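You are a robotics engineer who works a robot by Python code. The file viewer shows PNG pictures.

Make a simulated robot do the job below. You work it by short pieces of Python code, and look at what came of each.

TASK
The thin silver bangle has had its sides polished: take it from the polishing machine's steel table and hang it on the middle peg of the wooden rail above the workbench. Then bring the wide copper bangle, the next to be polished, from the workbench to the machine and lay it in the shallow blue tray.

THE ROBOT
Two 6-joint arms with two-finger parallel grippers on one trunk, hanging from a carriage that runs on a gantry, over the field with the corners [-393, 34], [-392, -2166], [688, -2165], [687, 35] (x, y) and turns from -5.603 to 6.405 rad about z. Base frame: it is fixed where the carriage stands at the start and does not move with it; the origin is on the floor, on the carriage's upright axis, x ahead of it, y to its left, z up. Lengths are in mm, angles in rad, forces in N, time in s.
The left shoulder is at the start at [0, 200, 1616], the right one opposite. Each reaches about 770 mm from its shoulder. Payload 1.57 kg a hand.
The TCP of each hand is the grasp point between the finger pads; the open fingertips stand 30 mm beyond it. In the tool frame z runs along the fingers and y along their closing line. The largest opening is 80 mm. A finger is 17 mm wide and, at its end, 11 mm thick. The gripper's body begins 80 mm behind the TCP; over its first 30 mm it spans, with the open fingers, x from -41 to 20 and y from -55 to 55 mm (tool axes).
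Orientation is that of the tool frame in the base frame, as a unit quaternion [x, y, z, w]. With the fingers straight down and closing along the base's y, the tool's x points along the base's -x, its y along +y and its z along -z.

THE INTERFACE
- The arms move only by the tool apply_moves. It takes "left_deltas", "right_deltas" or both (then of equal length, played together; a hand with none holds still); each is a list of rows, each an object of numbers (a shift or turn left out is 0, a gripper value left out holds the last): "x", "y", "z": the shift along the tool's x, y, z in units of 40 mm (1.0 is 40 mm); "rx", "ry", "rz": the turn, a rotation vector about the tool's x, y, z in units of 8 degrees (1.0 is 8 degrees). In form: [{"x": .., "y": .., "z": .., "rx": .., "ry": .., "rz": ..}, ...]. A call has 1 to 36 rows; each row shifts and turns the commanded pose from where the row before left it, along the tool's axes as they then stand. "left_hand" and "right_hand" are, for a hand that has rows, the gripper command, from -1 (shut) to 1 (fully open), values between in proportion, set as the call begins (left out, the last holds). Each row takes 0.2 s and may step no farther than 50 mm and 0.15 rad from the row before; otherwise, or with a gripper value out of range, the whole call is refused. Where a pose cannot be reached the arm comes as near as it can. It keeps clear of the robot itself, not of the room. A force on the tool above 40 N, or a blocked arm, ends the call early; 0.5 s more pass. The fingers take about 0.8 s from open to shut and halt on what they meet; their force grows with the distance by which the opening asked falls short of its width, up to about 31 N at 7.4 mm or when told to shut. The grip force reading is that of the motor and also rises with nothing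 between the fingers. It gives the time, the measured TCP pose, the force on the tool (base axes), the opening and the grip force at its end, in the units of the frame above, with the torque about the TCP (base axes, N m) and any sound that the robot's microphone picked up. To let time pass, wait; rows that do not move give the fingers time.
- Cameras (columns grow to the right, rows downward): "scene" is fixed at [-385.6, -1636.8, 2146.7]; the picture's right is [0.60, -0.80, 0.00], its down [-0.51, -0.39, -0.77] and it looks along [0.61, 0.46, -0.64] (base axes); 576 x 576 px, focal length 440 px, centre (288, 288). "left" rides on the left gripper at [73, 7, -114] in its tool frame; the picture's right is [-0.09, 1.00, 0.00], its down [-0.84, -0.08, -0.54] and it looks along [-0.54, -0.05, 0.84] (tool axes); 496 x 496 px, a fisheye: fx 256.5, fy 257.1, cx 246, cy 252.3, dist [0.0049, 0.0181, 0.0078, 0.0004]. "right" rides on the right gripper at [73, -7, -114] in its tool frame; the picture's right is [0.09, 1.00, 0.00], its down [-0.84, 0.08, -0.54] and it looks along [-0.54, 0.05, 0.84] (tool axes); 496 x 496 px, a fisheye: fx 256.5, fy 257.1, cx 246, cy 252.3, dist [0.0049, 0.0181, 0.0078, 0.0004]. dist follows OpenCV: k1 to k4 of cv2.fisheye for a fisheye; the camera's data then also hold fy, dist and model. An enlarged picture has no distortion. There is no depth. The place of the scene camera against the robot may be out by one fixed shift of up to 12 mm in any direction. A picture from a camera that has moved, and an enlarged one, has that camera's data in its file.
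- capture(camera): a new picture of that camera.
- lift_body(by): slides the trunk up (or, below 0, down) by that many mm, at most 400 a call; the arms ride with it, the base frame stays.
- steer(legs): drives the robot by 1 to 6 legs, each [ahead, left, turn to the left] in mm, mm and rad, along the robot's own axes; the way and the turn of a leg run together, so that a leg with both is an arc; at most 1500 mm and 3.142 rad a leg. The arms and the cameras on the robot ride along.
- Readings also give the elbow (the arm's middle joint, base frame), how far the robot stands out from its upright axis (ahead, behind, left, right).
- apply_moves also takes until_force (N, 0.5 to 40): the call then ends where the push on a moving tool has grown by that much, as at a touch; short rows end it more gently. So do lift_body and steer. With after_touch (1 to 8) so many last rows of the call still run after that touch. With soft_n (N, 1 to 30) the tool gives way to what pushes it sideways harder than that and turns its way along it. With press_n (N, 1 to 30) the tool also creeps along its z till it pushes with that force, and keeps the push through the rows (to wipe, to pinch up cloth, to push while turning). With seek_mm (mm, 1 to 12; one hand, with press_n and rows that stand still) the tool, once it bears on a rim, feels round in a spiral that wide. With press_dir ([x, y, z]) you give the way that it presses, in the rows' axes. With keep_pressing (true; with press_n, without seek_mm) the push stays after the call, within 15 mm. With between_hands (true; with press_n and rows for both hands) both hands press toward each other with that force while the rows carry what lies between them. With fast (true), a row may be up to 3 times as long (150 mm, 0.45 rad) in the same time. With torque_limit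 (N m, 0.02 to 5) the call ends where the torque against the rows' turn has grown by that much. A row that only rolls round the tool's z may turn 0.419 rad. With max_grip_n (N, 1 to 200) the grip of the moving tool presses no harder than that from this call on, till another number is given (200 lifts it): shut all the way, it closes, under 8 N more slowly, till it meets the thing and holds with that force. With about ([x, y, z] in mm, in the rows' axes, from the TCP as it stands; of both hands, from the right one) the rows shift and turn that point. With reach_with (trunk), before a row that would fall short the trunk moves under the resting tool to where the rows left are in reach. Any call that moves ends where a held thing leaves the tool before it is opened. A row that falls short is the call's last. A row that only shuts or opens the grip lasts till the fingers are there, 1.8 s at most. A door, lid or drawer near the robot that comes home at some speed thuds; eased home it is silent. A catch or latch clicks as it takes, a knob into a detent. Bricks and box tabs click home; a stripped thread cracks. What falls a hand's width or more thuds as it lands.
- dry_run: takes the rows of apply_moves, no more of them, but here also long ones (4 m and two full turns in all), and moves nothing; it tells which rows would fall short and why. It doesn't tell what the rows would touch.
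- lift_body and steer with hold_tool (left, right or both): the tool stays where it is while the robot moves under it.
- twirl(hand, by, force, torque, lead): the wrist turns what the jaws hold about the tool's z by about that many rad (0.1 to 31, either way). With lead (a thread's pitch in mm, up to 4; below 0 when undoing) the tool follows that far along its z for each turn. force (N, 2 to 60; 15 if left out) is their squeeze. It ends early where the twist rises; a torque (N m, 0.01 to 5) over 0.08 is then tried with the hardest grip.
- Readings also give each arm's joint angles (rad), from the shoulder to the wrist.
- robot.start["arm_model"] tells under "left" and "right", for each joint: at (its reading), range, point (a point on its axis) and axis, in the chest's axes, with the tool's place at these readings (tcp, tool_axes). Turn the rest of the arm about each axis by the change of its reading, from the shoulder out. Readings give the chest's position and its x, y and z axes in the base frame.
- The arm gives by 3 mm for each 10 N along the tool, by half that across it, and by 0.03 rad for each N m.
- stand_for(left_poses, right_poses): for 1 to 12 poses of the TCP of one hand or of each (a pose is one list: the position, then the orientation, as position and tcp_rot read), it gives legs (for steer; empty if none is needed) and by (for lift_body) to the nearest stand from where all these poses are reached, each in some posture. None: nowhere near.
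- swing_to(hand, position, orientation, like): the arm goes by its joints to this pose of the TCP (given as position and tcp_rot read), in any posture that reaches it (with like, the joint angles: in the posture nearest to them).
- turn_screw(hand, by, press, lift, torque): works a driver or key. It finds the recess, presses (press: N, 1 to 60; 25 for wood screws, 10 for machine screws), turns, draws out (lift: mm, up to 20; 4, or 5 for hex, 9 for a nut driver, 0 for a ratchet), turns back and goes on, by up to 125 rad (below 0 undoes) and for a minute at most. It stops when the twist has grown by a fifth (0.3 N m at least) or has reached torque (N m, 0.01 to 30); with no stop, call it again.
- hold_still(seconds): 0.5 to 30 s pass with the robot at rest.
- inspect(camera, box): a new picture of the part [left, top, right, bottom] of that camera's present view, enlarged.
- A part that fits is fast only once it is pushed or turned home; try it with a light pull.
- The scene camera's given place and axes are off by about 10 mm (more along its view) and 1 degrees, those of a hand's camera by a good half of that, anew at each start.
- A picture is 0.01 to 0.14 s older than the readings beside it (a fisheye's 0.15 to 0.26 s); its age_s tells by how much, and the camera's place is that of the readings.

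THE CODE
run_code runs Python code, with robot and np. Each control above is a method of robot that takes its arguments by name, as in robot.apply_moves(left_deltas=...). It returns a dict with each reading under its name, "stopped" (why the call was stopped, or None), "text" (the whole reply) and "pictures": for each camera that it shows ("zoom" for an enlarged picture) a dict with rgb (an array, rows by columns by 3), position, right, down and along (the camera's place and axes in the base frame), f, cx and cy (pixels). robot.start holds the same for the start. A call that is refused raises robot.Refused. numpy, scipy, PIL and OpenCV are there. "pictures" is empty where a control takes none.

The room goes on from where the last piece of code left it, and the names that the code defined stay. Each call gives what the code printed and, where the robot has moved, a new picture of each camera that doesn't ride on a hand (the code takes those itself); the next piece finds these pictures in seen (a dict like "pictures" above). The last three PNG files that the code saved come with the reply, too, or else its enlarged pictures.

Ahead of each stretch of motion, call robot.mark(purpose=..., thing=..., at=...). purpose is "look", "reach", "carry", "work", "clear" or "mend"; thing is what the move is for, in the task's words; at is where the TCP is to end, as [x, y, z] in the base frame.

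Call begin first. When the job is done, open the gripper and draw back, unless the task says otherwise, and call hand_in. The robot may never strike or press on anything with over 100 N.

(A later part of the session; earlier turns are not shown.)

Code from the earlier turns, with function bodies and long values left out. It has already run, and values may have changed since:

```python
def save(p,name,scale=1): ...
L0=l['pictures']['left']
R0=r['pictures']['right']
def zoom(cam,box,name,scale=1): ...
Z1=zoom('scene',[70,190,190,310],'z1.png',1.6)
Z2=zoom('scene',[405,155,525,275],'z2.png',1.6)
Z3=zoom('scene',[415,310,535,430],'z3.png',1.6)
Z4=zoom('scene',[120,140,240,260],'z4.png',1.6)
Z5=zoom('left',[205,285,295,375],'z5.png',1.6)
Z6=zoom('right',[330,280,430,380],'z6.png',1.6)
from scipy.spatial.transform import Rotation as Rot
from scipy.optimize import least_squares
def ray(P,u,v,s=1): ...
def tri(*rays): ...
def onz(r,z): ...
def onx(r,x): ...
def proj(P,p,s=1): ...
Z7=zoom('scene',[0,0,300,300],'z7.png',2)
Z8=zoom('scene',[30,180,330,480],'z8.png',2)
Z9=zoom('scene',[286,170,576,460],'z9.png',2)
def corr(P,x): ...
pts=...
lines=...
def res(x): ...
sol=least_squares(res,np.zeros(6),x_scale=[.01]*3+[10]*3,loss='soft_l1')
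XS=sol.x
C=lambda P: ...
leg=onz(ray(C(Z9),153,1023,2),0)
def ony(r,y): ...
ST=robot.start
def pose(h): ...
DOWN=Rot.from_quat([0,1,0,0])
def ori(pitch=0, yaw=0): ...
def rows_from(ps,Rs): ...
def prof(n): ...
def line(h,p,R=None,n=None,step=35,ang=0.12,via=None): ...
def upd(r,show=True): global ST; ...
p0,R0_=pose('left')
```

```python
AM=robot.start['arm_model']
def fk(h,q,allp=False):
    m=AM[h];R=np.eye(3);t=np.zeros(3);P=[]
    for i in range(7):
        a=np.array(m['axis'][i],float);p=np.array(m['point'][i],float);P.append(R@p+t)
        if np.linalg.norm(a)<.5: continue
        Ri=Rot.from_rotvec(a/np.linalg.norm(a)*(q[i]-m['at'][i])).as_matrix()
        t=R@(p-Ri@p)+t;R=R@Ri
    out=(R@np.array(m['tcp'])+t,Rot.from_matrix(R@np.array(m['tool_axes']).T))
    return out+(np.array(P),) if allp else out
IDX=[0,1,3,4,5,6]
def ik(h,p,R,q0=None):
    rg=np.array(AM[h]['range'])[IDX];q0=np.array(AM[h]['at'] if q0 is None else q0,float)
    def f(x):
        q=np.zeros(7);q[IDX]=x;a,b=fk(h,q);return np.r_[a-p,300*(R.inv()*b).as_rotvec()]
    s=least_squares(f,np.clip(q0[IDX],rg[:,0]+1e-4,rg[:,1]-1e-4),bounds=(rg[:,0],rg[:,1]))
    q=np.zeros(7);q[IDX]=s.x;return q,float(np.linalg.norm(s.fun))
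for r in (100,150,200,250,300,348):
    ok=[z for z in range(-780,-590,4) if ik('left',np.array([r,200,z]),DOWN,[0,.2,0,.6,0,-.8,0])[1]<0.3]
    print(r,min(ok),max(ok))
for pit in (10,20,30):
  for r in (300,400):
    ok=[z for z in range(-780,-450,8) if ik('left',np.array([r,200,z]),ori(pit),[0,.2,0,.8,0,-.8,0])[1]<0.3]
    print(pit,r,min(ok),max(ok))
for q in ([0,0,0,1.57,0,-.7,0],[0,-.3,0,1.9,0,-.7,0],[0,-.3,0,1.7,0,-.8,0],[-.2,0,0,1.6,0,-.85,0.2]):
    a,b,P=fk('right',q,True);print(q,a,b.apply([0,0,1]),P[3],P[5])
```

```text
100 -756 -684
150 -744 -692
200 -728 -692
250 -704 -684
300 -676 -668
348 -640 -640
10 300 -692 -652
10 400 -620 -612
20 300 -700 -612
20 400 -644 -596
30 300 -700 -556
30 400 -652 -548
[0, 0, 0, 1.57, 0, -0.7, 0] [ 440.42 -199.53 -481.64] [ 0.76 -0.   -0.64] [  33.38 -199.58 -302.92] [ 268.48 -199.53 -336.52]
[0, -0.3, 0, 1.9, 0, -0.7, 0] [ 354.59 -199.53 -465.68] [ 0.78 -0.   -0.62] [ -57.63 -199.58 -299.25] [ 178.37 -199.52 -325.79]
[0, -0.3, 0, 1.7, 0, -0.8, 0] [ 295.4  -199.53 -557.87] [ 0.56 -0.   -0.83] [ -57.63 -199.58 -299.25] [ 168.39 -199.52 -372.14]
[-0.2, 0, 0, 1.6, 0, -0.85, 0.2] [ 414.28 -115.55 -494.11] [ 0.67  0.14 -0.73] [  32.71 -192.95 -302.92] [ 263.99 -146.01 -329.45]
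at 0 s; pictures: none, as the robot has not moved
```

```python
print('box',onz(ray(C(Z4),714,861,1.6),810),onz(ray(C(Z4),230,635,1.6),810),'panel',onz(ray(C(Z1),228,162,1.6),810),onz(ray(C(Z1),540,228,1.6),810))
print('bars',onz(ray(C(Z1),700,560,1.6),835),onz(ray(C(Z1),840,615,1.6),835))
for q in ([-.25,-.5,0,2.05,0,-.8,0.],[-.3,-.4,0,1.95,0,-.85,0.2]):
    a,b,P=fk('right',q,True);print(q,a,b.apply([0,0,1]),P[3],P[5])
def chest():
    return np.array(ST['chest position'],float),Rot.from_matrix(np.array(ST['chest axes'],float).T)
def q_of(h): return np.array(ST[h+'_joint angles'],float)
def frame(h):
    # chest frame that makes the model agree with the measured TCP
    p,R=pose(h);a,b=fk(h,q_of(h));Rc=R*b.inv();return p-Rc.apply(a),Rc
def ikw(h,p,R,q0=None):
    c,Rc=frame(h);return ik(h,Rc.inv().apply(np.array(p,float)-c),Rc.inv()*R,q_of(h) if q0 is None else q0)
def jpath(h,q1,n):
    c,Rc=frame(h);q0=q_of(h);F=[fk(h,q0+(np.array(q1)-q0)*t) for t in prof(n)]
    return [c+Rc.apply(a) for a,b in F],[Rc*b for a,b in F]
QT=[-.3,-.4,0,1.95,0,-.82,0.2]
ps,Rs=jpath('right',QT,8);print(np.array(ps));print(robot.dry_run(right_deltas=rows_from(ps,Rs))['text'])
```

```text
box [ 837.56 -231.57  810.  ] [833.69 252.79 810.  ] panel [745.4  593.16 810.  ] [822.91 322.57 810.  ]
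bars [ 602.38 -113.18  835.  ] [ 615.63 -227.86  835.  ]
[-0.25, -0.5, 0, 2.05, 0, -0.8, 0.0] [ 263.32 -132.29 -484.79] [ 0.66  0.17 -0.73] [-112.33 -228.26 -281.84] [ 114.74 -170.22 -320.14]
[-0.3, -0.4, 0, 1.95, 0, -0.85, 0.2] [ 279.01 -113.22 -502.42] [ 0.62  0.19 -0.76] [ -83.33 -225.35 -292.01] [ 140.57 -156.04 -330.3 ]
[[ 331.7   -54.6   990.7 ]
 [ 334.23  -56.55  986.28]
 [ 336.41  -61.72  983.01]
 [ 334.55  -69.07  988.2 ]
 [ 328.57  -77.8  1002.74]
 [ 318.86  -87.54 1026.63]
 [ 305.88  -97.93 1059.7 ]
 [ 291.68 -107.66 1097.49]
 [ 283.86 -112.55 1119.02]]
every row is in reach
at 0 s; pictures: scene
```

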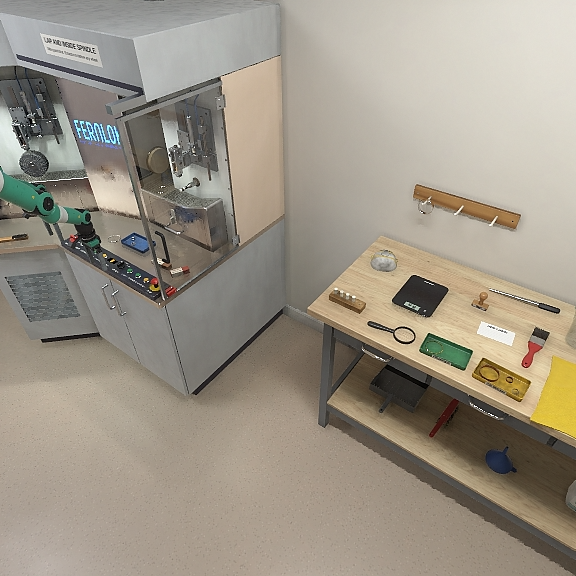

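```python
def shell(r,R=DOWN):
    ok=[z for z in range(-760,-560,2) if ik('left',np.array([r,199.6,z]),R,[0,.2,0,.6,0,-.8,0])[1]<0.1]
    return min(ok),max(ok)
lo,hi=shell(290);print(lo,hi)
qL,e=ik('left',np.array([282,267,(lo+hi)/2]),DOWN);print(qL,e)
lr=rows_from(*jpath('left',qL,8));rr=rows_from(*jpath('right',QT,8))
t=robot.dry_run(left_deltas=lr,right_deltas=rr)['text'];print(t)
if 'every row' in t:
    robot.mark(purpose='reach',thing='thin silver bangle',at=[609,284,841])
    upd(robot.apply_moves(left_deltas=lr,right_deltas=rr))
    p,_=pose('left')
    upd(robot.steer(legs=[[float(609-p[0]),float(284-p[1]),0]]))
    L1=robot.capture(camera='left')['pictures']['left'];save(L1,'l.png',2)
    R1=robot.capture(camera='right')['pictures']['right'];save(R1,'r.png',2)
```

```text
-682 -670
[ 0.23  0.33  0.    0.55  0.   -0.88 -0.23] 2.6403828573702146e-13
every row is in reach
stopped None
time_s 2.3
left_position [282.6, 266.1, 940.3]
left_tcp_rot [0.0, 1.0, 0.0, 0.0]
left_wrist_force [0.3, -0.6, -0.1]
left_opening 80.0
left_finger_force 0.0
left_joint angles [0.234, 0.326, 0.0, 0.56, 0.0, -0.887, -0.234]
right_position [284.2, -111.4, 1117.7]
robot x, y, heading [-0.9, 2.3, 0.0]
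chest position [0.6, 0.9, 1616.0]
stands out [328.0, 144.0, 322.0, 280.0]
{"left joints allow a turn about the tool's z of": [2.793, -3.142], "right joints allow a turn about the tool's z of": [2.793, -3.142]}
stopped stopped in leg 1: the robot was blocked (head on something outside, ahead, 1.84 m up); the commanded pose is now the measured one
time_s 5.6
left_position [599.5, 284.3, 941.6]
left_tcp_rot [0.0, 1.0, 0.0, 0.0]
left_wrist_force [-0.3, 0.1, 0.6]
left_opening 80.0
left_finger_force 0.1
left_joint angles [0.234, 0.326, 0.0, 0.565, 0.0, -0.892, -0.234]
right_position [602.0, -94.0, 1119.1]
robot x, y, heading [316.1, 23.6, -0.001]
chest position [316.2, 18.0, 1616.5]
stands out [328.0, 143.0, 322.0, 280.0]
{'the head leant on something, up to 59 N': '', 'stops so far': 1, 'stopped in leg 1': 'the robot was blocked (head on something outside, ahead, 1.84 m up); the commanded pose is now the measured one'}
at 6 s; pictures: scene, l.png, r.png
```

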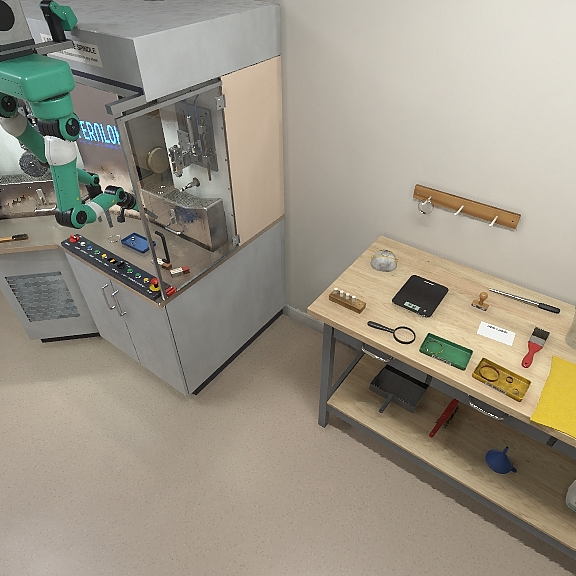

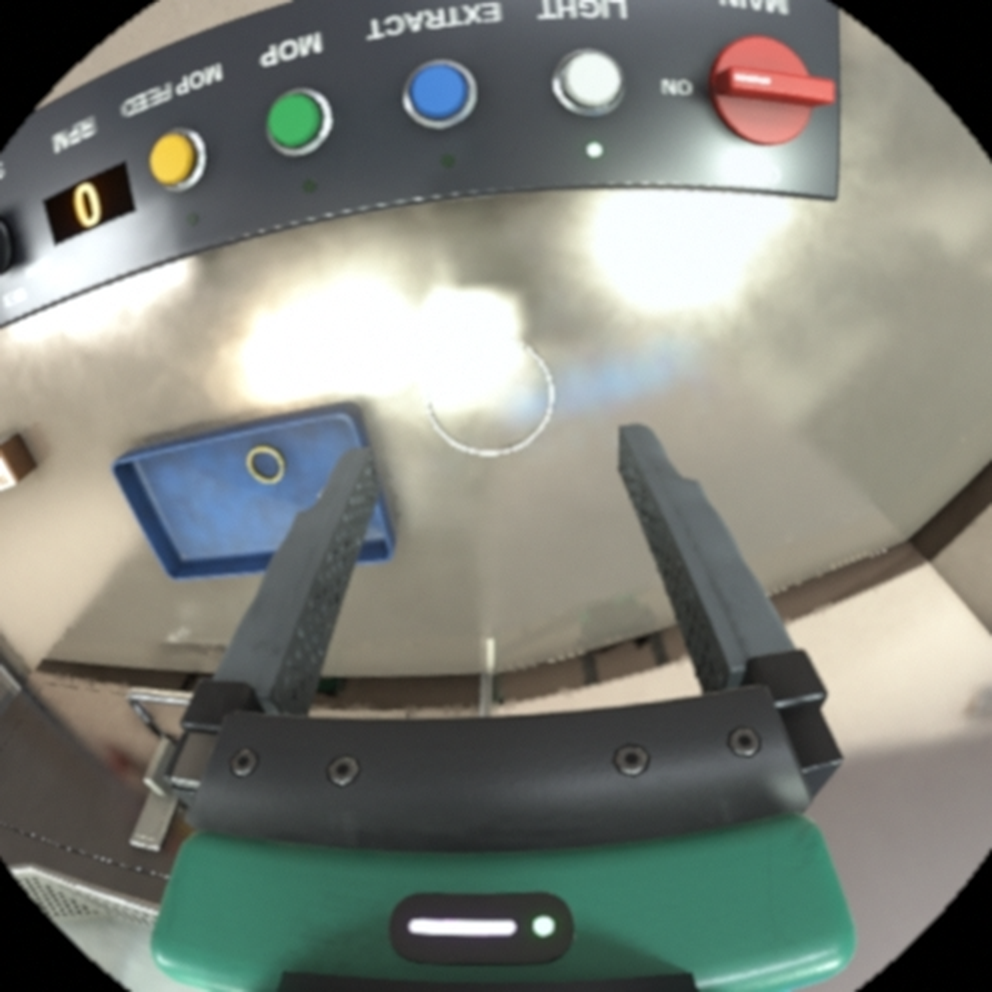

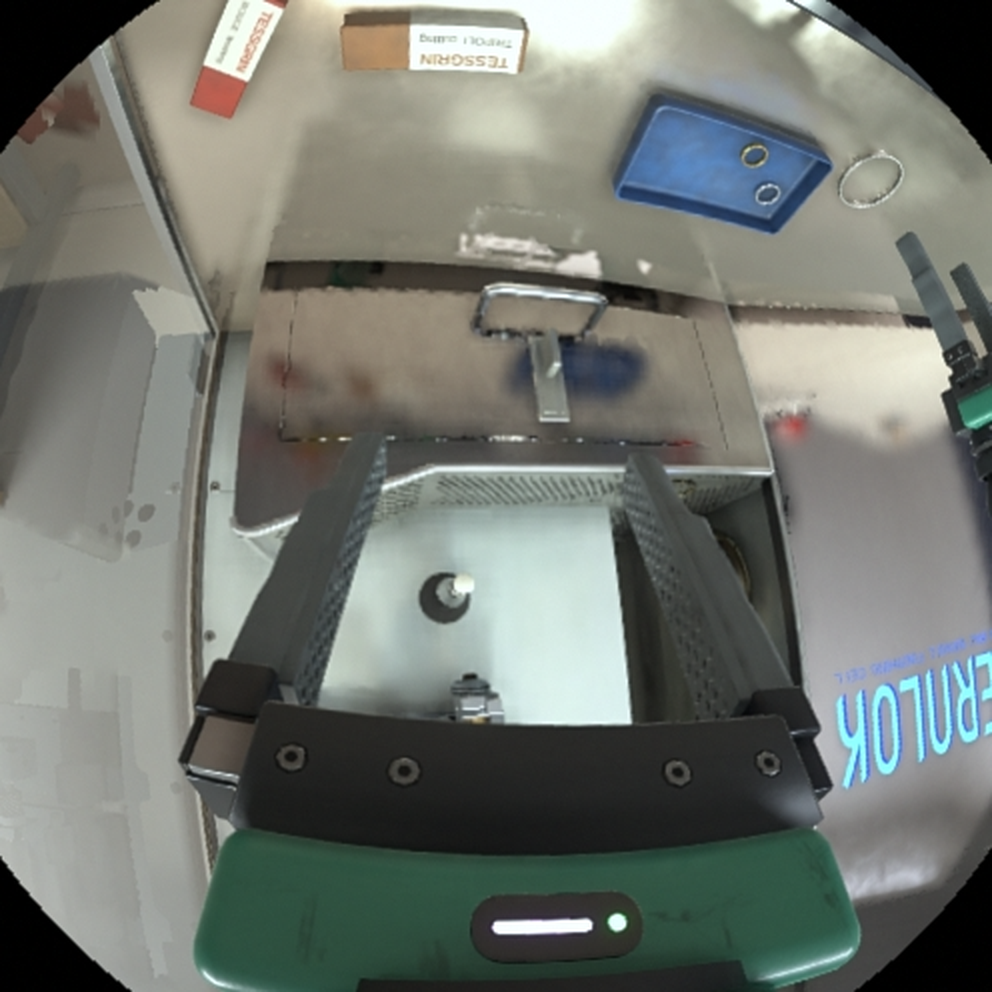

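```python
print(ST['text'])
ZH=zoom('scene',[0,0,140,140],'z1.png',1.8)
Z10=zoom('left',[195,145,295,245],'z2.png',1.6)
Z11=zoom('right',[295,10,465,180],'z3.png',2)
```

```text
time_s: 5.6
left_position: [599.5, 284.3, 941.6]
left_tcp_rot: [0.0, 1.0, 0.0, 0.0]
left_wrist_force: [-0.3, 0.1, 0.6]
left_moment: [0.01, -0.02, 0.03]
left_opening: 80.0
left_finger_force: 0.1
left_joint angles: [0.234, 0.326, 0.0, 0.565, 0.0, -0.892, -0.234]
left_elbow: [441.7, 244.8, 1339.6]
right_position: [602.0, -94.0, 1119.1]
right_tcp_rot: [-0.048, 0.934, 0.089, 0.344]
right_wrist_force: [-0.5, 0.1, -0.5]
right_moment: [-0.03, 0.01, -0.01]
right_opening: 79.9
right_finger_force: 0.0
right_joint angles: [-0.298, -0.396, 0.0, 1.948, 0.003, -0.824, 0.194]
right_elbow: [233.8, -207.4, 1324.7]
the head leant on something, up to 59 N
trunk travel left (down, up): [-616.0, 20.0]
robot x, y, heading: [316.1, 23.6, -0.001]
stands out: [328.0, 143.0, 322.0, 280.0]
chest position: [316.2, 18.0, 1616.5]
chest axes: [[1.0, 0.0001, -0.0002], [-0.0001, 1.0, 0.0], [0.0002, 0.0, 1.0]]
stops so far: 1
stopped in leg 1: the robot was blocked (head on something outside, ahead, 1.84 m up); the commanded pose is now the measured one
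at 6 s; pictures: z1.png, z2.png, z3.png
```

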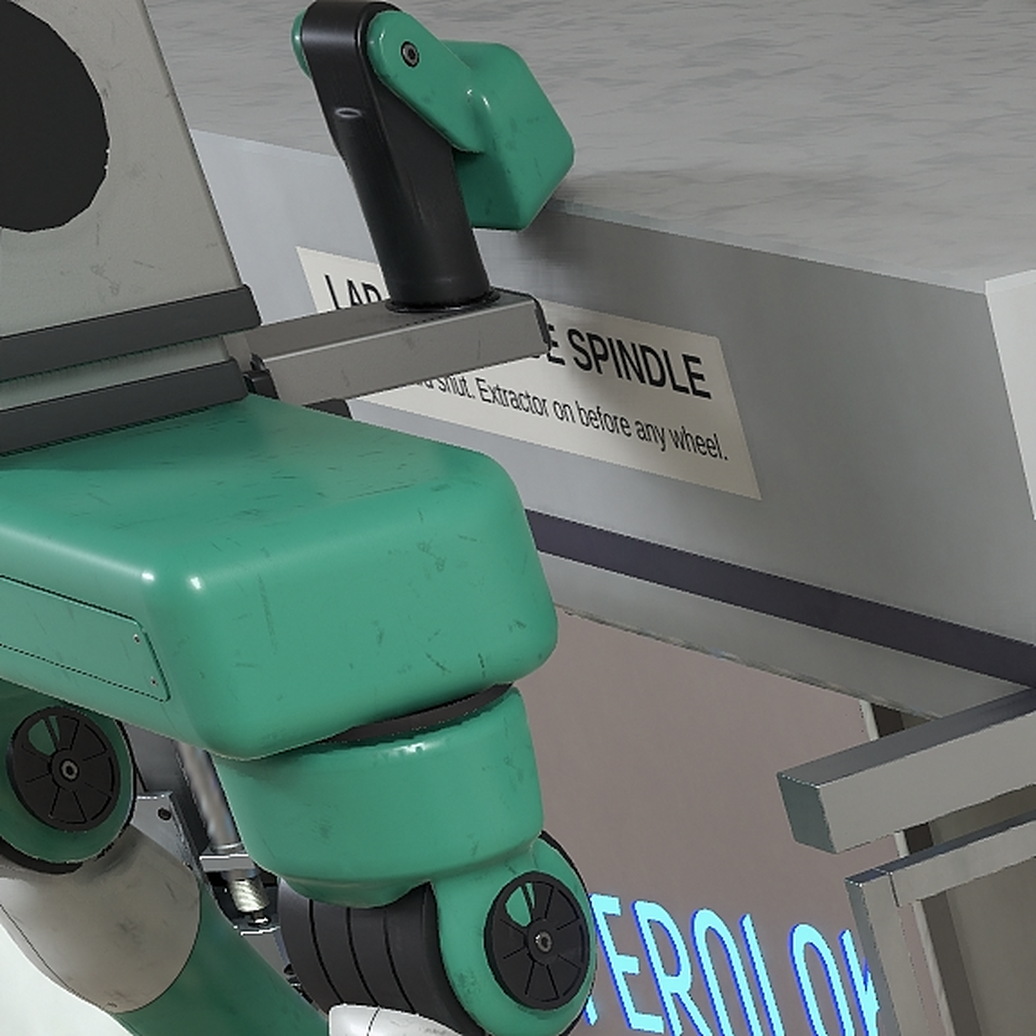

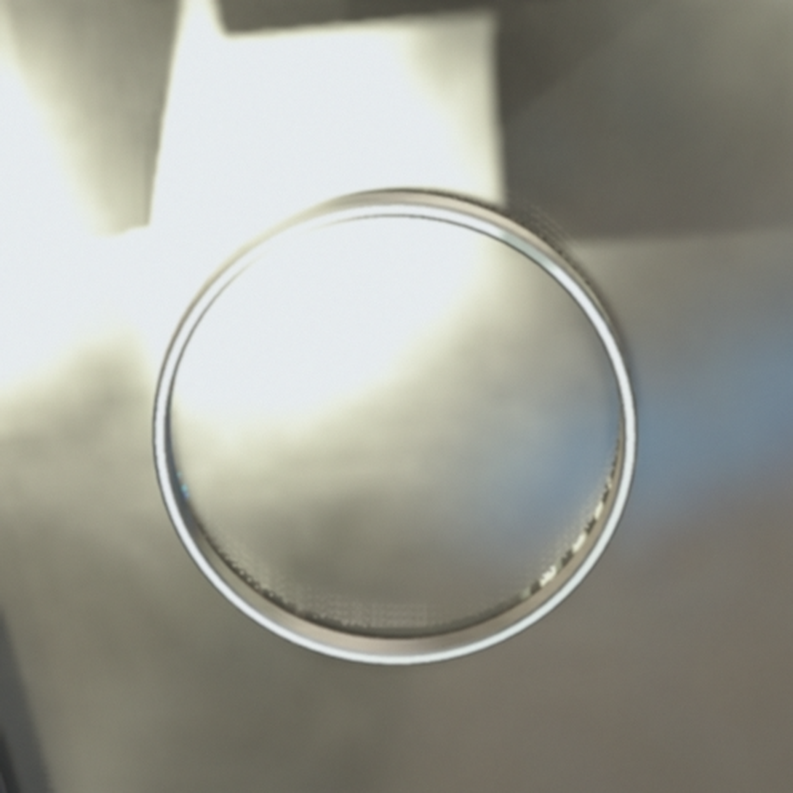

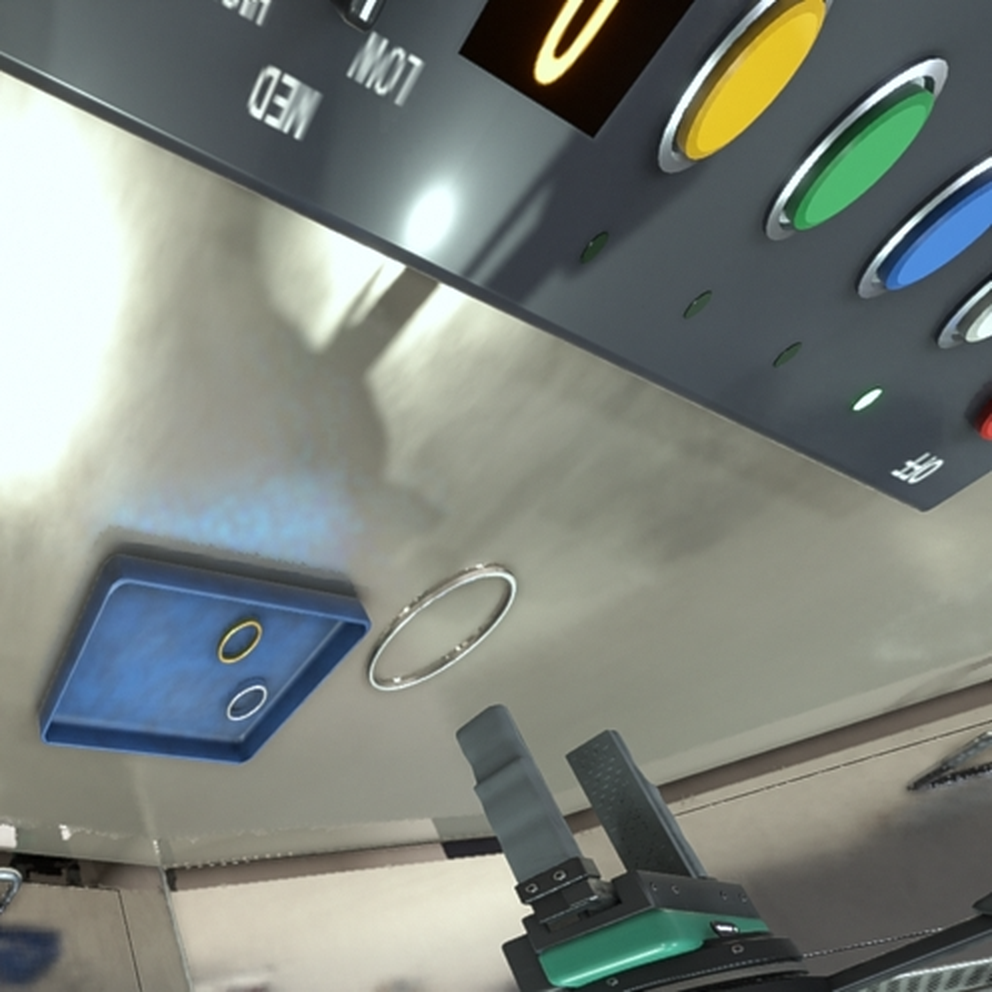

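```python
for y in (-20,-35,-50,-65):
    print(y,'nose',ony(ray(C(ZH),575,158,1.8),y),'chin',ony(ray(C(ZH),522,229,1.8),y))
print('neck foot',ony(ray(C(ZH),442,298,1.8),20),'neck top',ony(ray(C(ZH),345,15,1.8),20),'shoulder',ony(ray(C(ZH),542,940,1.8),-235))
def circfit(views,x0):
    def f(x):
        r=[]
        for P,s,uv in views:
            for u,v in uv:
                p=onz(ray(P,u,v,s),x[2]);r.append(np.hypot(*(p[:2]-x[:2]))-x[3])
        return r
    s=least_squares(f,x0);return s.x,s.fun
vA=(Z5,1.6,[(235,346),(533,340),(384,243),(388,443),(290,265),(485,268),(280,414),(490,411)])
vB=(Z10,1.6,[(161,440),(629,430),(395,209),(395,659),(230,601),(565,597),(563,272)])
vC=(Z11,2,[(372,675),(515,585),(395,689),(492,570),(430,600),(460,658)])
print(circfit([vA,vB],[609,284,815,32]));print(circfit([vA,vB,vC],[609,284,815,32]));print(circfit([vB,vC],[609,284,815,32]))
print('blue btn',tri(ray(L1,437,91,2),ray(L0,468,542,2)),'green',tri(ray(L1,294,120,2),ray(L0,379,547,2)))
p,R=pose('left')
for P,s in((L1,2),(Z11,2)):
  print([proj(P,p+R.apply([x,y,30]),s) for x in (8.5,-8.5) for y in (-40,40)])
Z12=zoom('left',[150,190,350,290],'z1.png',2)
print([proj(Z12,p+R.apply([x,y,30]),2) for x in (8.5,-8.5) for y in (-40,40)])
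```

```text
-20 nose [ 578.69  -20.   1854.07] chin [ 542.43  -20.   1830.92]
-35 nose [ 569.74  -35.   1856.75] chin [ 533.81  -35.   1833.82]
-50 nose [ 560.78  -50.   1859.44] chin [ 525.19  -50.   1836.72]
-65 nose [ 551.83  -65.   1862.13] chin [ 516.58  -65.   1839.62]
neck foot [ 515.77   20.   1802.71] neck top [ 512.03   20.   1915.27] shoulder [ 331.13 -235.   1614.07]
(array([619.28, 282.42, 808.75,  32.27]), array([-0.95,  0.94, -0.44, -0.11, -0.73,  0.61, -0.95,  0.19,  1.1 , -1.18,  0.46, -0.26,  1.5 , -0.23,  0.06]))
(array([617.87, 283.7 , 812.65,  32.1 ]), array([ 0.15, -0.17,  2.35, -3.47,  2.19,  1.94, -2.37, -2.91,  1.88, -2.64,  0.14, -0.5 ,  2.01, -1.37, -1.03,  1.61, -1.79,  5.15, -2.5 , -2.87,  4.19]))
(array([617.76, 281.84, 816.59,  31.86]), array([-0.16, -0.84,  1.36, -2.42, -0.73, -1.32,  1.1 ,  1.47, -1.9 ,  2.59, -0.25,  0.24,  0.85]))
blue btn (array([472.63, 275.62, 837.39]), [0.7, 0.7]) green (array([472.8 , 215.6 , 836.22]), [0.5, 0.5])
[array([364.64, 443.93]), array([615.78, 422.42]), array([375.32, 489.16]), array([614.63, 469.71])]
[array([519.21, 692.41]), array([620.88, 717.83]), array([476.6 , 724.21]), array([575.44, 746.28])]
[array([172.02, 414.68]), array([767.51, 363.33]), array([199.43, 521.79]), array([762.64, 475.95])]
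at 6 s; pictures: z1.png
```

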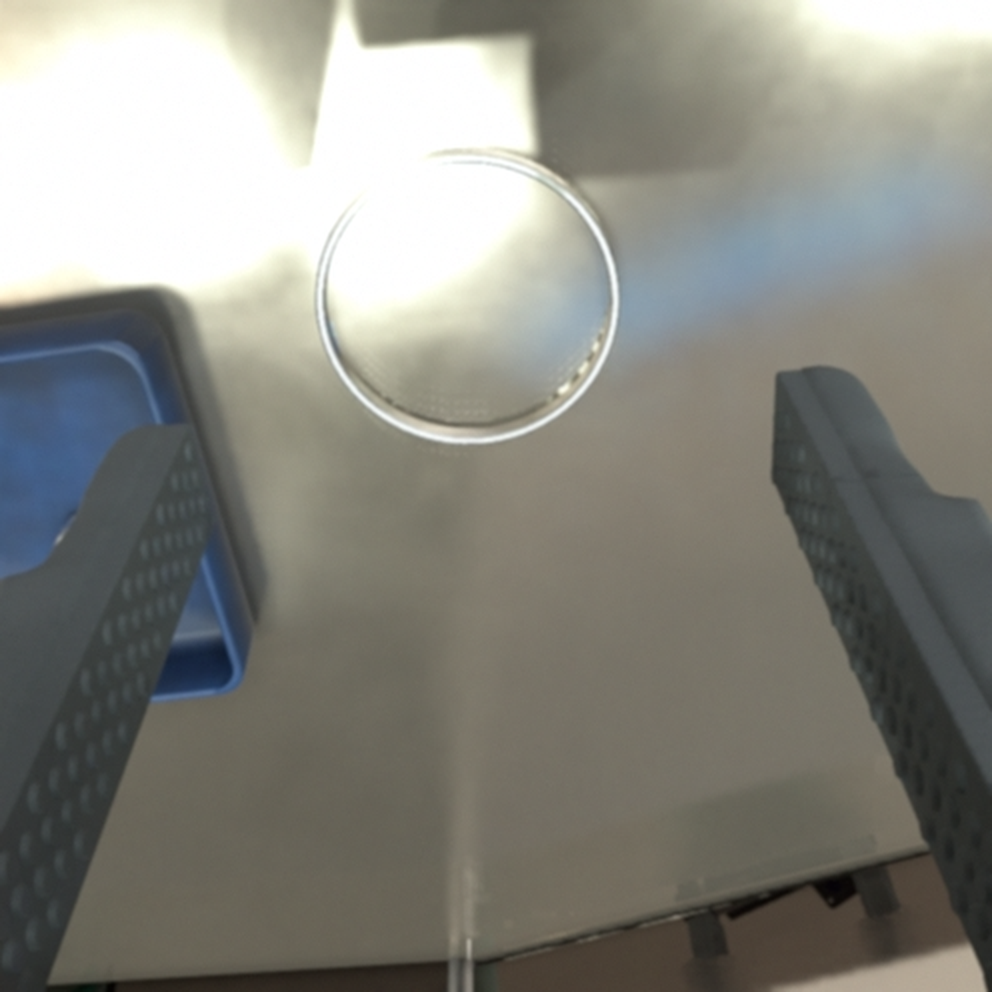

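```python
POSE={} # tool pose at each picture
def tag(P,h,st=None):
    st=ST if st is None else st
    P['h']=h;P['tp']=np.array(st[h+'_position'],float);P['tR']=Rot.from_quat(st[h+'_tcp_rot']);return P
for P,h in((L0,'left'),(Z5,'left'),(R0,'right'),(Z6,'right')):tag(P,h,robot.start)
Z13=zoom('right',[150,190,350,290],'z3.png',2)
for P,h in((L1,'left'),(Z10,'left'),(Z12,'left'),(R1,'right'),(Z11,'right'),(Z13,'right')):tag(P,h)
robot.mark(purpose='mend',thing='head clear of the polishing machine hood',at=[599.5,284.3,941.6])
upd(robot.steer(legs=[[-56,0,-0.28]],hold_tool='left'))
ZH2=zoom('scene',[0,0,140,140],'z1.png',1.6)
Z14=tag(zoom('left',[45,140,305,400],'z2.png',2),'left')
```

```text
stopped None
time_s 8.5
left_position [599.2, 284.7, 941.5]
left_tcp_rot [-0.003, 1.0, -0.001, 0.0]
left_wrist_force [0.8, -0.1, -0.3]
left_opening 80.0
left_finger_force 0.1
left_joint angles [0.515, 0.325, 0.0, 0.569, 0.002, -0.892, -0.234]
right_position [505.6, -159.5, 1119.3]
robot x, y, heading [258.2, 25.1, -0.276]
chest position [261.3, 23.4, 1617.4]
stands out [317.0, 143.0, 398.0, 280.0]
{'the head leant on something, up to 17 N': '', 'stops so far': 1}
at 9 s; pictures: scene, z3.png, z1.png, z2.png
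```

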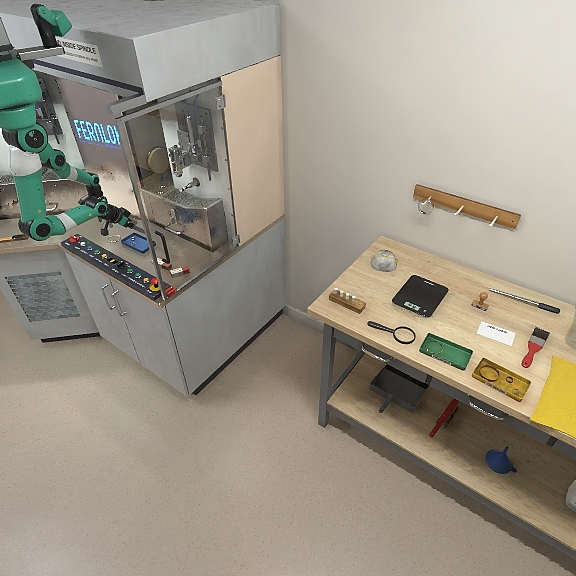

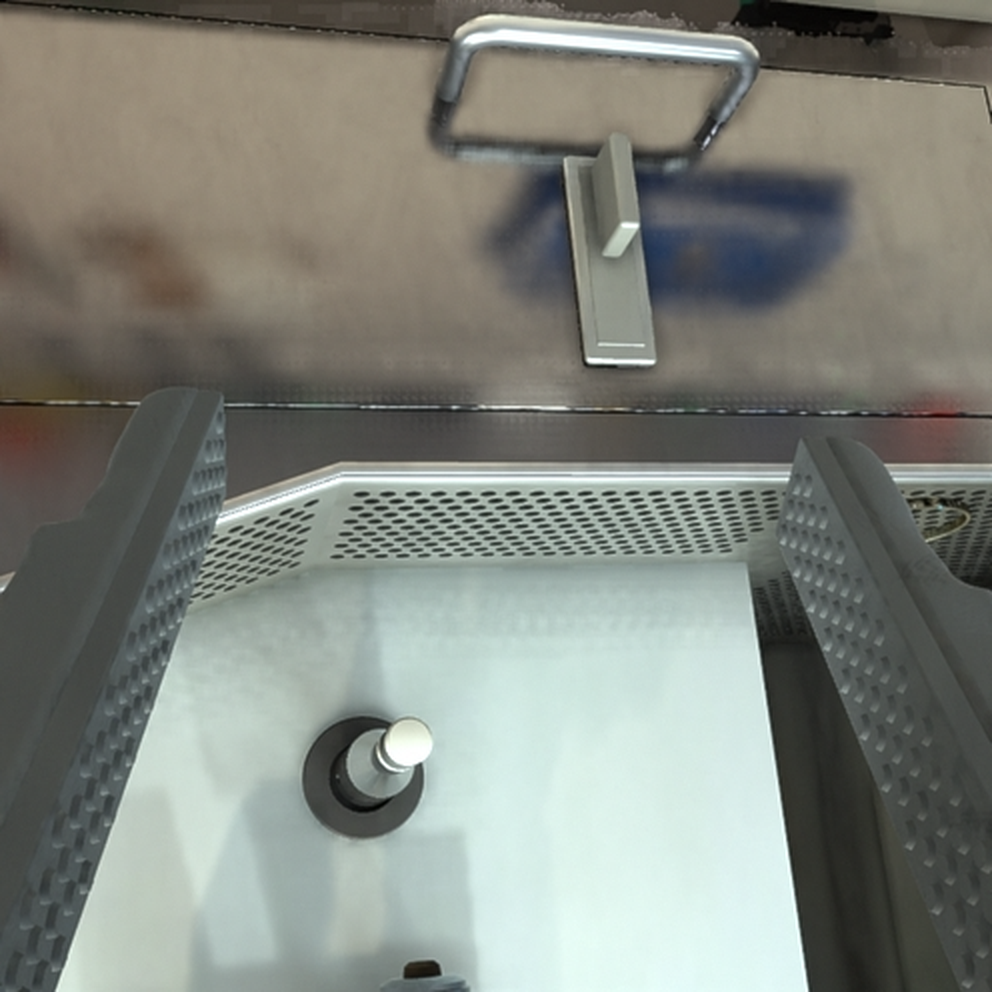

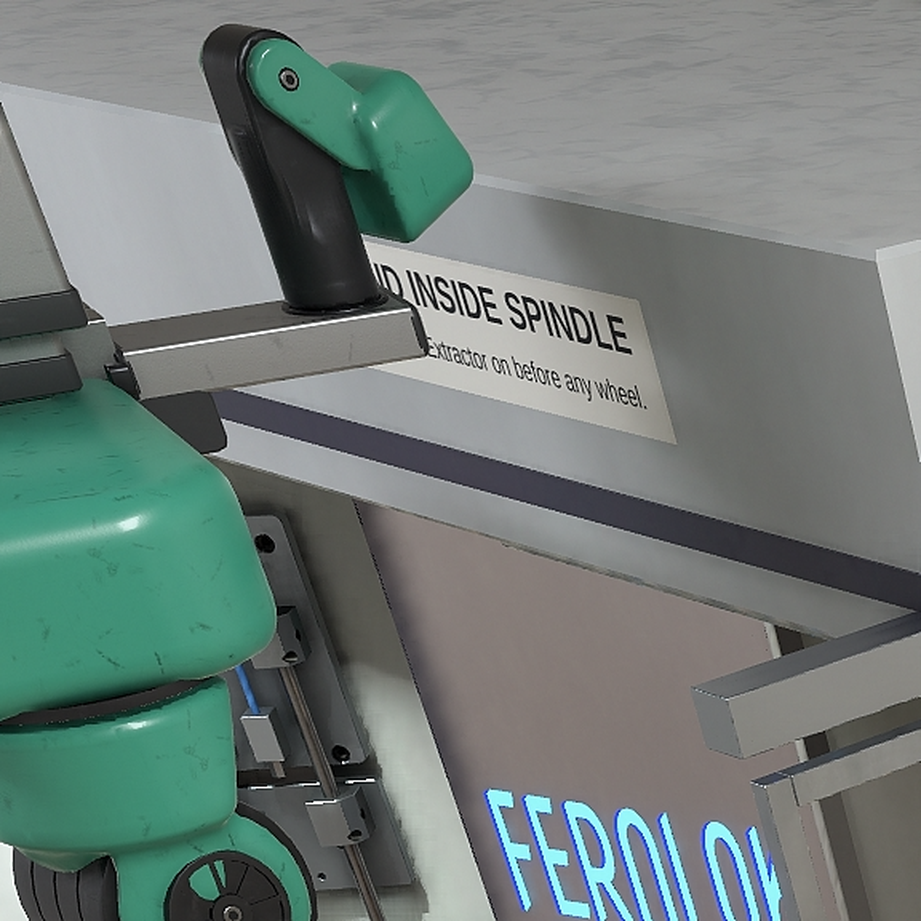

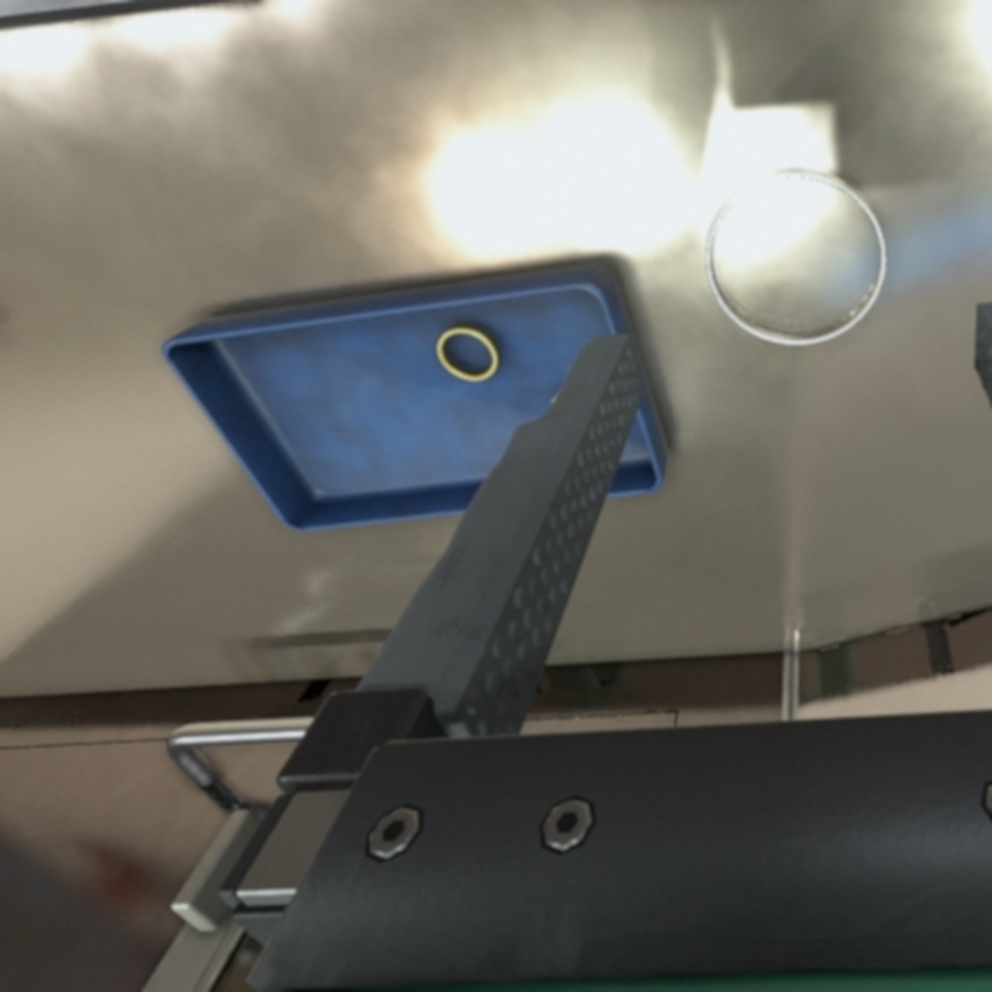

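```python
c1=np.array([316.2,18,1616.5]);c2,Rc2=chest()
def toch(r,c,R): return R.inv().apply(r[0]-c),R.inv().apply(r[1])
for n,a,b in (('nose',(575,158),(473,172)),('chin',(522,229),(409,241)),('screw',(410,54),(289,79))):
    q,e=tri(toch(ray(C(ZH),*a,1.8),c1,Rot.identity()),toch(ray(C(ZH2),*b,1.6),c2,Rc2));print(n,q,e,'was',c1+q,'now, left corner',c2+Rc2.apply(q*[1,-1,1]))
def hc(P,x):
    Q=dict(P);R=(P['tR']*Rot.from_rotvec(x[:3])*P['tR'].inv()).as_matrix()
    for k in('right','down','along'):Q[k]=R@np.array(P[k])
    Q['position']=np.array(P['position'])+P['tR'].apply(x[3:6]);return Q
obs={'gold':[(Z6,62,397,1.6),(L0,360,679,2),(Z14,467,354,2),(Z11,240,641,2)],
'silver':[(Z6,131,459,1.6),(Z5,3,551,1.6),(Z11,247,703,2)],
'ledg':[(Z6,444,158,1.6),(L1,310,185,2),(Z11,698,304,2)],
'ledb':[(Z6,640,170,1.6),(L1,447,160,2),(Z11,788,353,2),(Z5,295,-3,1.6)],
'ledw':[(L0,561,563,2),(L1,594,150,2),(Z11,867,400,2),(R0,893,595,2)],
'ledy':[(L1,194,218,2),(Z11,595,246,2)]}
tips=[(Z12,190,424,2,[8.5,-40,30]),(Z12,777,372,2,[8.5,40,30]),(Z12,772,479,2,[-8.5,40,30]),(Z13,222,392,2,[8.5,-40,30]),(Z13,802,437,2,[8.5,40,30]),(Z13,777,542,2,[-8.5,40,30])]
def H(P,x): return hc(P,x[:6] if P['h']=='left' else x[6:12])
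def ang(P,u,v,s,p,x):
    o,d=ray(H(P,x),u,v,s);w=np.array(p)-o;return np.cross(w/np.linalg.norm(w),d)
def resb(x):
    r=[]
    for n,o in obs.items():
        p,_=tri(*[ray(H(P,x),u,v,s) for P,u,v,s in o])
        for P,u,v,s in o:r+=list(ang(P,u,v,s,p,x)/0.003)
    for P,u,v,s,t in tips:r+=list(ang(P,u,v,s,P['tp']+P['tR'].apply(t),x)/0.004)
    for u,v,t in ((612,730,[8.5,40,30]),(567,757,[-8.5,40,30])): r+=list(ang(Z11,u,v,2,L1['tp']+L1['tR'].apply(t),x)/0.003)
    for P,s,uv in (vA,vB,vC):
        for u,v in uv:
            p=onz(ray(H(P,x),u,v,s),x[14]);r.append((np.hypot(*(p[:2]-x[12:14]))-x[15])/1.5)
    r+=list(x[0:3]/0.008)+list(x[3:6]/4)+list(x[6:9]/0.008)+list(x[9:12]/4)
    return np.array(r)
sb=least_squares(resb,np.r_[np.zeros(12),618,283,812,32],x_scale=([.01]*3+[4]*3)*2+[2]*4);XB=sb.x
print(np.degrees(XB[:3]),XB[3:6],np.degrees(XB[6:9]),XB[9:12],'bangle',XB[12:],'rms',np.sqrt(np.mean(sb.fun**2)))
print(np.sqrt(np.diag(np.linalg.inv(sb.jac.T@sb.jac)))[12:])
K=lambda P:H(P,XB)
for n,o in obs.items():print(n,tri(*[ray(K(P),u,v,s) for P,u,v,s in o]))
for a,b in (((167,348),(118,580)),((600,288),(368,622)),((657,487),(245,759)),((293,528),(42,742))): print('tray',tri(ray(K(Z14),*a,2),ray(K(Z11),*b,2)))
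print('outer',[onz(ray(K(Z10),u,v,1.6),XB[14]) for u,v in((153,440),(637,430),(168,440))])
t=onz(ray(K(Z5),384,239,1.6),XB[14]);print('near top edge',t,'bottom',onx(ray(K(Z5),383,224,1.6),t[0]),onx(ray(K(Z5),382,211,1.6),t[0]))
```

```text
nose [280.21  -8.26 233.08] [0.8, 0.8] was [ 596.41    9.74 1849.58] now, left corner [ 533.11  -45.18 1850.48]
chin [237.67 -18.12 210.35] [0.2, 0.2] was [ 553.87   -0.12 1826.85] now, left corner [ 494.88  -24.07 1827.75]
screw [204.51 -26.59 284.72] [0.4, 0.4] was [ 520.71   -8.59 1901.22] now, left corner [ 465.29   -6.87 1902.12]
[-0.24 -0.06  0.43] [ 2.61 -1.56 -2.07] [-0.09  0.07  0.29] [ 5.87 -6.08 -4.16] bangle [615.61 280.41 812.26  32.37] rms 0.4176947302782332
[1.   0.91 1.52 0.34]
gold (array([638.35, 149.59, 815.21]), [0.7, 0.3, 0.2, 0.7])
silver (array([670.59, 186.63, 816.32]), [1.1, 0.4, 0.8])
ledg (array([498.86, 215.77, 832.34]), [0.7, 0.4, 0.7])
ledb (array([498.84, 275.31, 832.55]), [1.0, 0.5, 0.6, 0.5])
ledw (array([498.93, 335.6 , 833.51]), [0.6, 0.5, 1.0, 1.6])
ledy (array([499.12, 156.28, 832.08]), [0.3, 0.3])
tray (array([619.45,  46.94, 827.09]), [0.3, 0.3])
tray (array([612.2 , 211.52, 824.95]), [0.1, 0.1])
tray (array([701.07, 213.97, 827.28]), [0.3, 0.3])
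tray (array([709.94,  50.27, 827.87]), [1.6, 1.6])
outer [array([611.16, 247.36, 812.26]), array([616.51, 313.23, 812.26]), array([611.37, 249.4 , 812.26])]
near top edge [582.69 283.63 812.26] bottom [582.69 283.47 808.07] [582.69 283.3  804.38]
at 9 s; pictures: none, as the robot has not moved
```

```python
def shoulder(h='left'):
    c,Rc=frame(h);return c+Rc.apply([0,199.6 if h=='left' else -199.6,0])
sh=shoulder();r=np.hypot(*(XB[12:14]-sh[:2]));lo,hi=shell(r);print(sh,r,lo,hi)
tg=[615.6,280.4,sh[2]+(lo+hi)/2]
lr=line('left',tg,DOWN,n=2);t=robot.dry_run(left_deltas=lr)['text'];print(tg,t)
if 'every row' in t:
    robot.mark(purpose='reach',thing='thin silver bangle',at=[615.6,280.4,839])
    upd(robot.apply_moves(left_deltas=lr),False);print(ST['left_position'],ST['stopped'])
    upd(robot.lift_body(by=float(849-pose('left')[0][2])))
    Z15=tag(zoom('left',[150,130,350,330],'z1.png',2),'left')
    Z16=zoom('scene',[70,190,166,286],'z2.png',1.6)
```

```text
[ 317.69  216.82 1616.86] 304.6242961851092 -672 -664
[615.6, 280.4, np.float64(948.8604821138094)] every row is in reach
[614.4, 281.2, 949.5] None
stopped None
time_s 11.4
left_position [615.3, 280.6, 848.4]
left_tcp_rot [0.002, 1.0, 0.0, 0.0]
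left_wrist_force [0.6, 0.1, -0.3]
left_opening 80.0
left_finger_force 0.0
left_joint angles [0.487, 0.375, 0.0, 0.524, 0.002, -0.897, -0.215]
right_position [504.9, -160.3, 1019.5]
robot x, y, heading [258.2, 25.1, -0.276]
chest position [262.3, 25.8, 1516.1]
stands out [320.0, 143.0, 398.0, 280.0]
{'stops so far': 1}
at 11 s; pictures: scene, z1.png, z2.png
```

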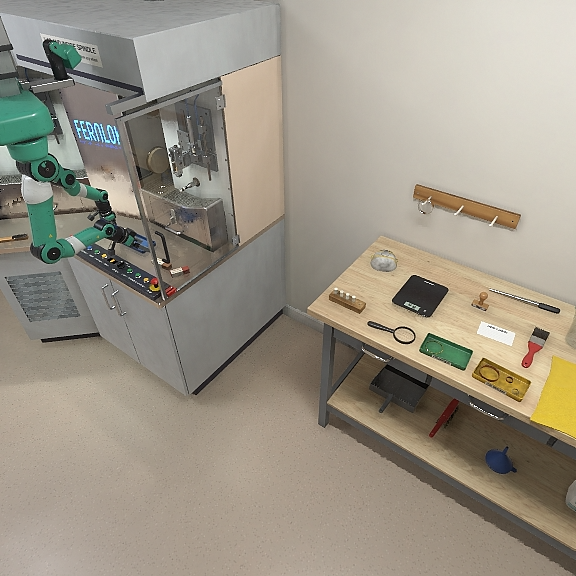

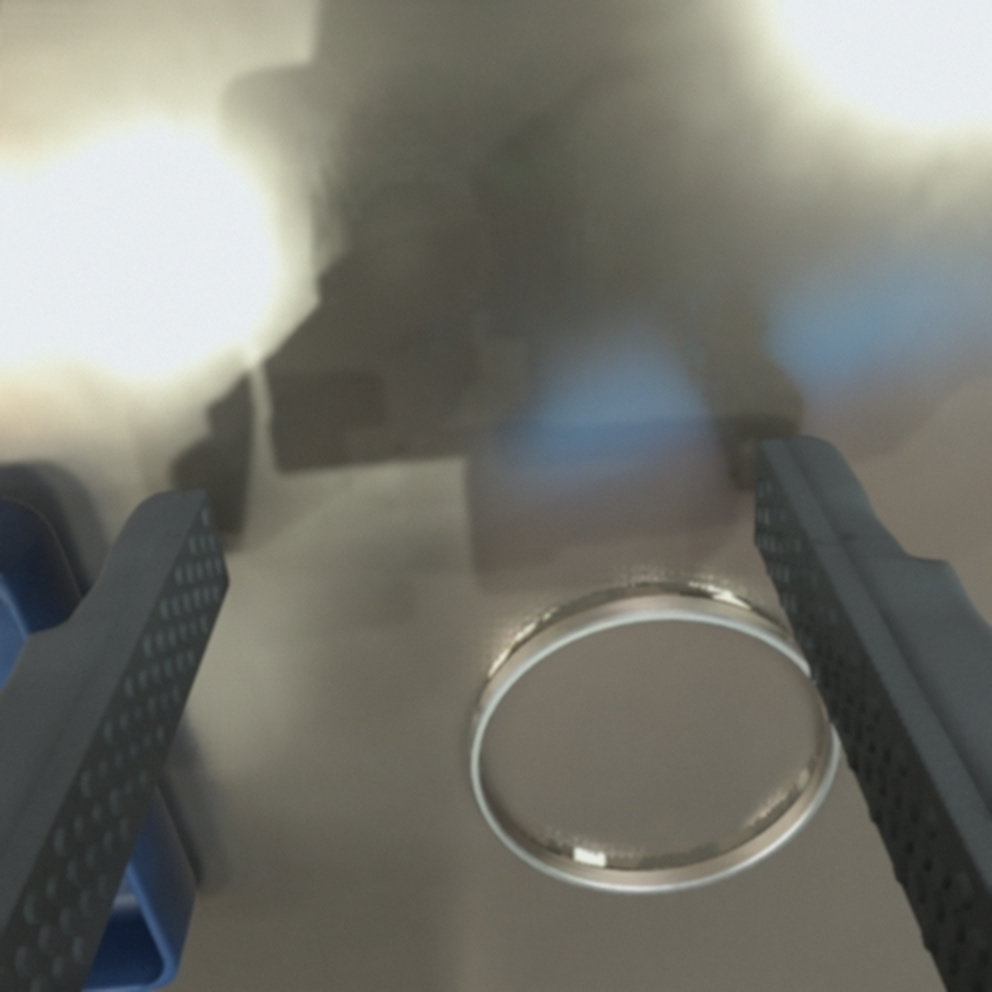

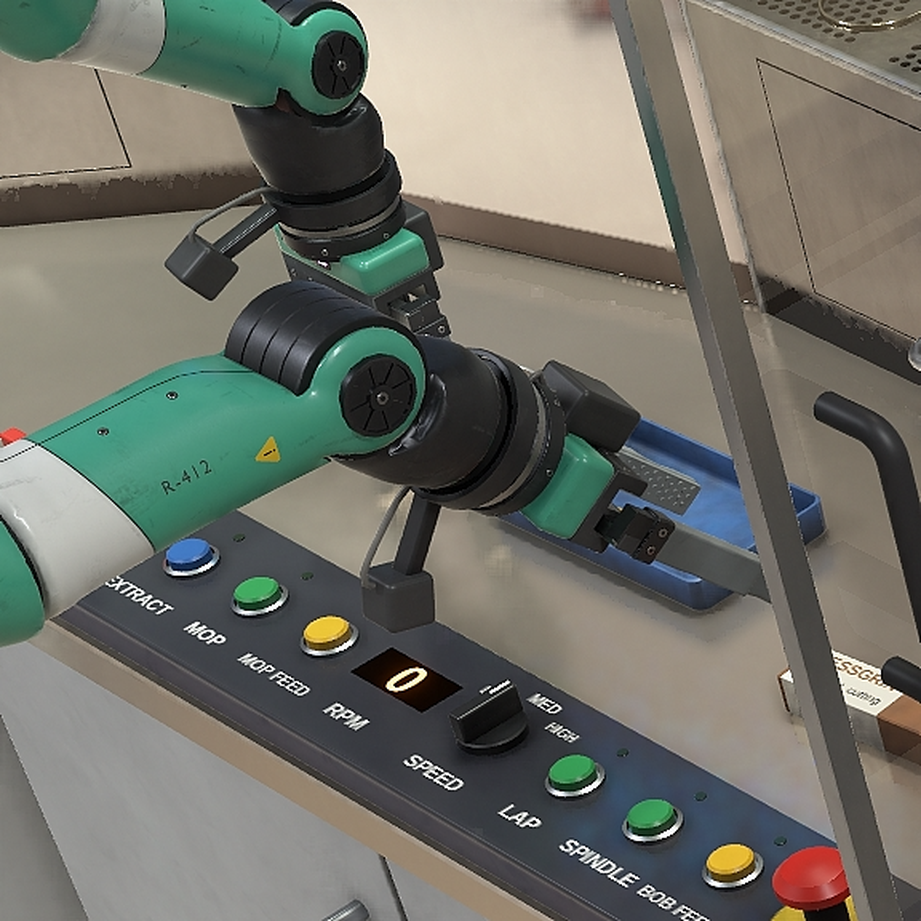

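```python
print(ST['text'])
Z17=tag(zoom('left',[150,180,350,380],'z1.png',2),'left')
L2=tag(robot.capture(camera='left')['pictures']['left'],'left');save(L2,'l.png',2)
R2=tag(robot.capture(camera='right')['pictures']['right'],'right');save(R2,'r.png',2)
def circz(P,s,uv,z):
    p=np.array([onz(ray(K(P),u,v,s),z)[:2] for u,v in uv])
    f=least_squares(lambda x:np.hypot(*(p-x[:2]).T)-x[2],np.r_[p.mean(0),32]);return f.x,f.fun
uvD=[(476,760),(660,615),(636,888),(835,742),(535,657),(770,640),(520,848),(770,845)]
for z in(810,812.3,815):print(z,circz(Z15,2,uvD,z))
print('tray corner',onz(ray(K(Z15),168,978,2),827),onz(ray(K(Z15),5,608,2),827))
```

```text
time_s: 11.4
left_position: [615.3, 280.6, 848.4]
left_tcp_rot: [0.002, 1.0, 0.0, 0.0]
left_wrist_force: [0.6, 0.1, -0.3]
left_moment: [0.01, -0.01, 0.03]
left_opening: 80.0
left_finger_force: 0.0
left_joint angles: [0.487, 0.375, 0.0, 0.524, 0.002, -0.897, -0.215]
left_elbow: [454.1, 250.3, 1245.8]
right_position: [504.9, -160.3, 1019.5]
right_tcp_rot: [0.08, 0.931, 0.041, 0.354]
right_wrist_force: [0.3, -0.5, -0.2]
right_moment: [-0.02, 0.0, -0.01]
right_opening: 79.9
right_finger_force: 0.0
right_joint angles: [-0.298, -0.398, 0.0, 1.953, 0.003, -0.827, 0.194]
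right_elbow: [122.1, -167.8, 1223.5]
trunk travel left (down, up): [-516.0, 120.0]
robot x, y, heading: [258.2, 25.1, -0.276]
stands out: [320.0, 143.0, 398.0, 280.0]
chest position: [262.3, 25.8, 1516.1]
chest axes: [[0.962, -0.2732, 0.0], [0.2732, 0.962, 0.0], [0.0, 0.0, 1.0]]
stops so far: 1
810 (array([674.1 , 305.91,  32.2 ]), array([ 0.08, -0.15,  0.2 ,  0.37,  0.16, -0.17, -0.19, -0.3 ]))
812.3 (array([672.09, 305.63,  31.73]), array([ 0.08, -0.15,  0.2 ,  0.37,  0.16, -0.17, -0.19, -0.3 ]))
815 (array([669.73, 305.3 ,  31.17]), array([ 0.08, -0.15,  0.19,  0.36,  0.16, -0.17, -0.19, -0.29]))
tray corner [702.53 212.35 827.  ] [619.31 209.33 827.  ]
at 11 s; pictures: z1.png, l.png, r.png
```

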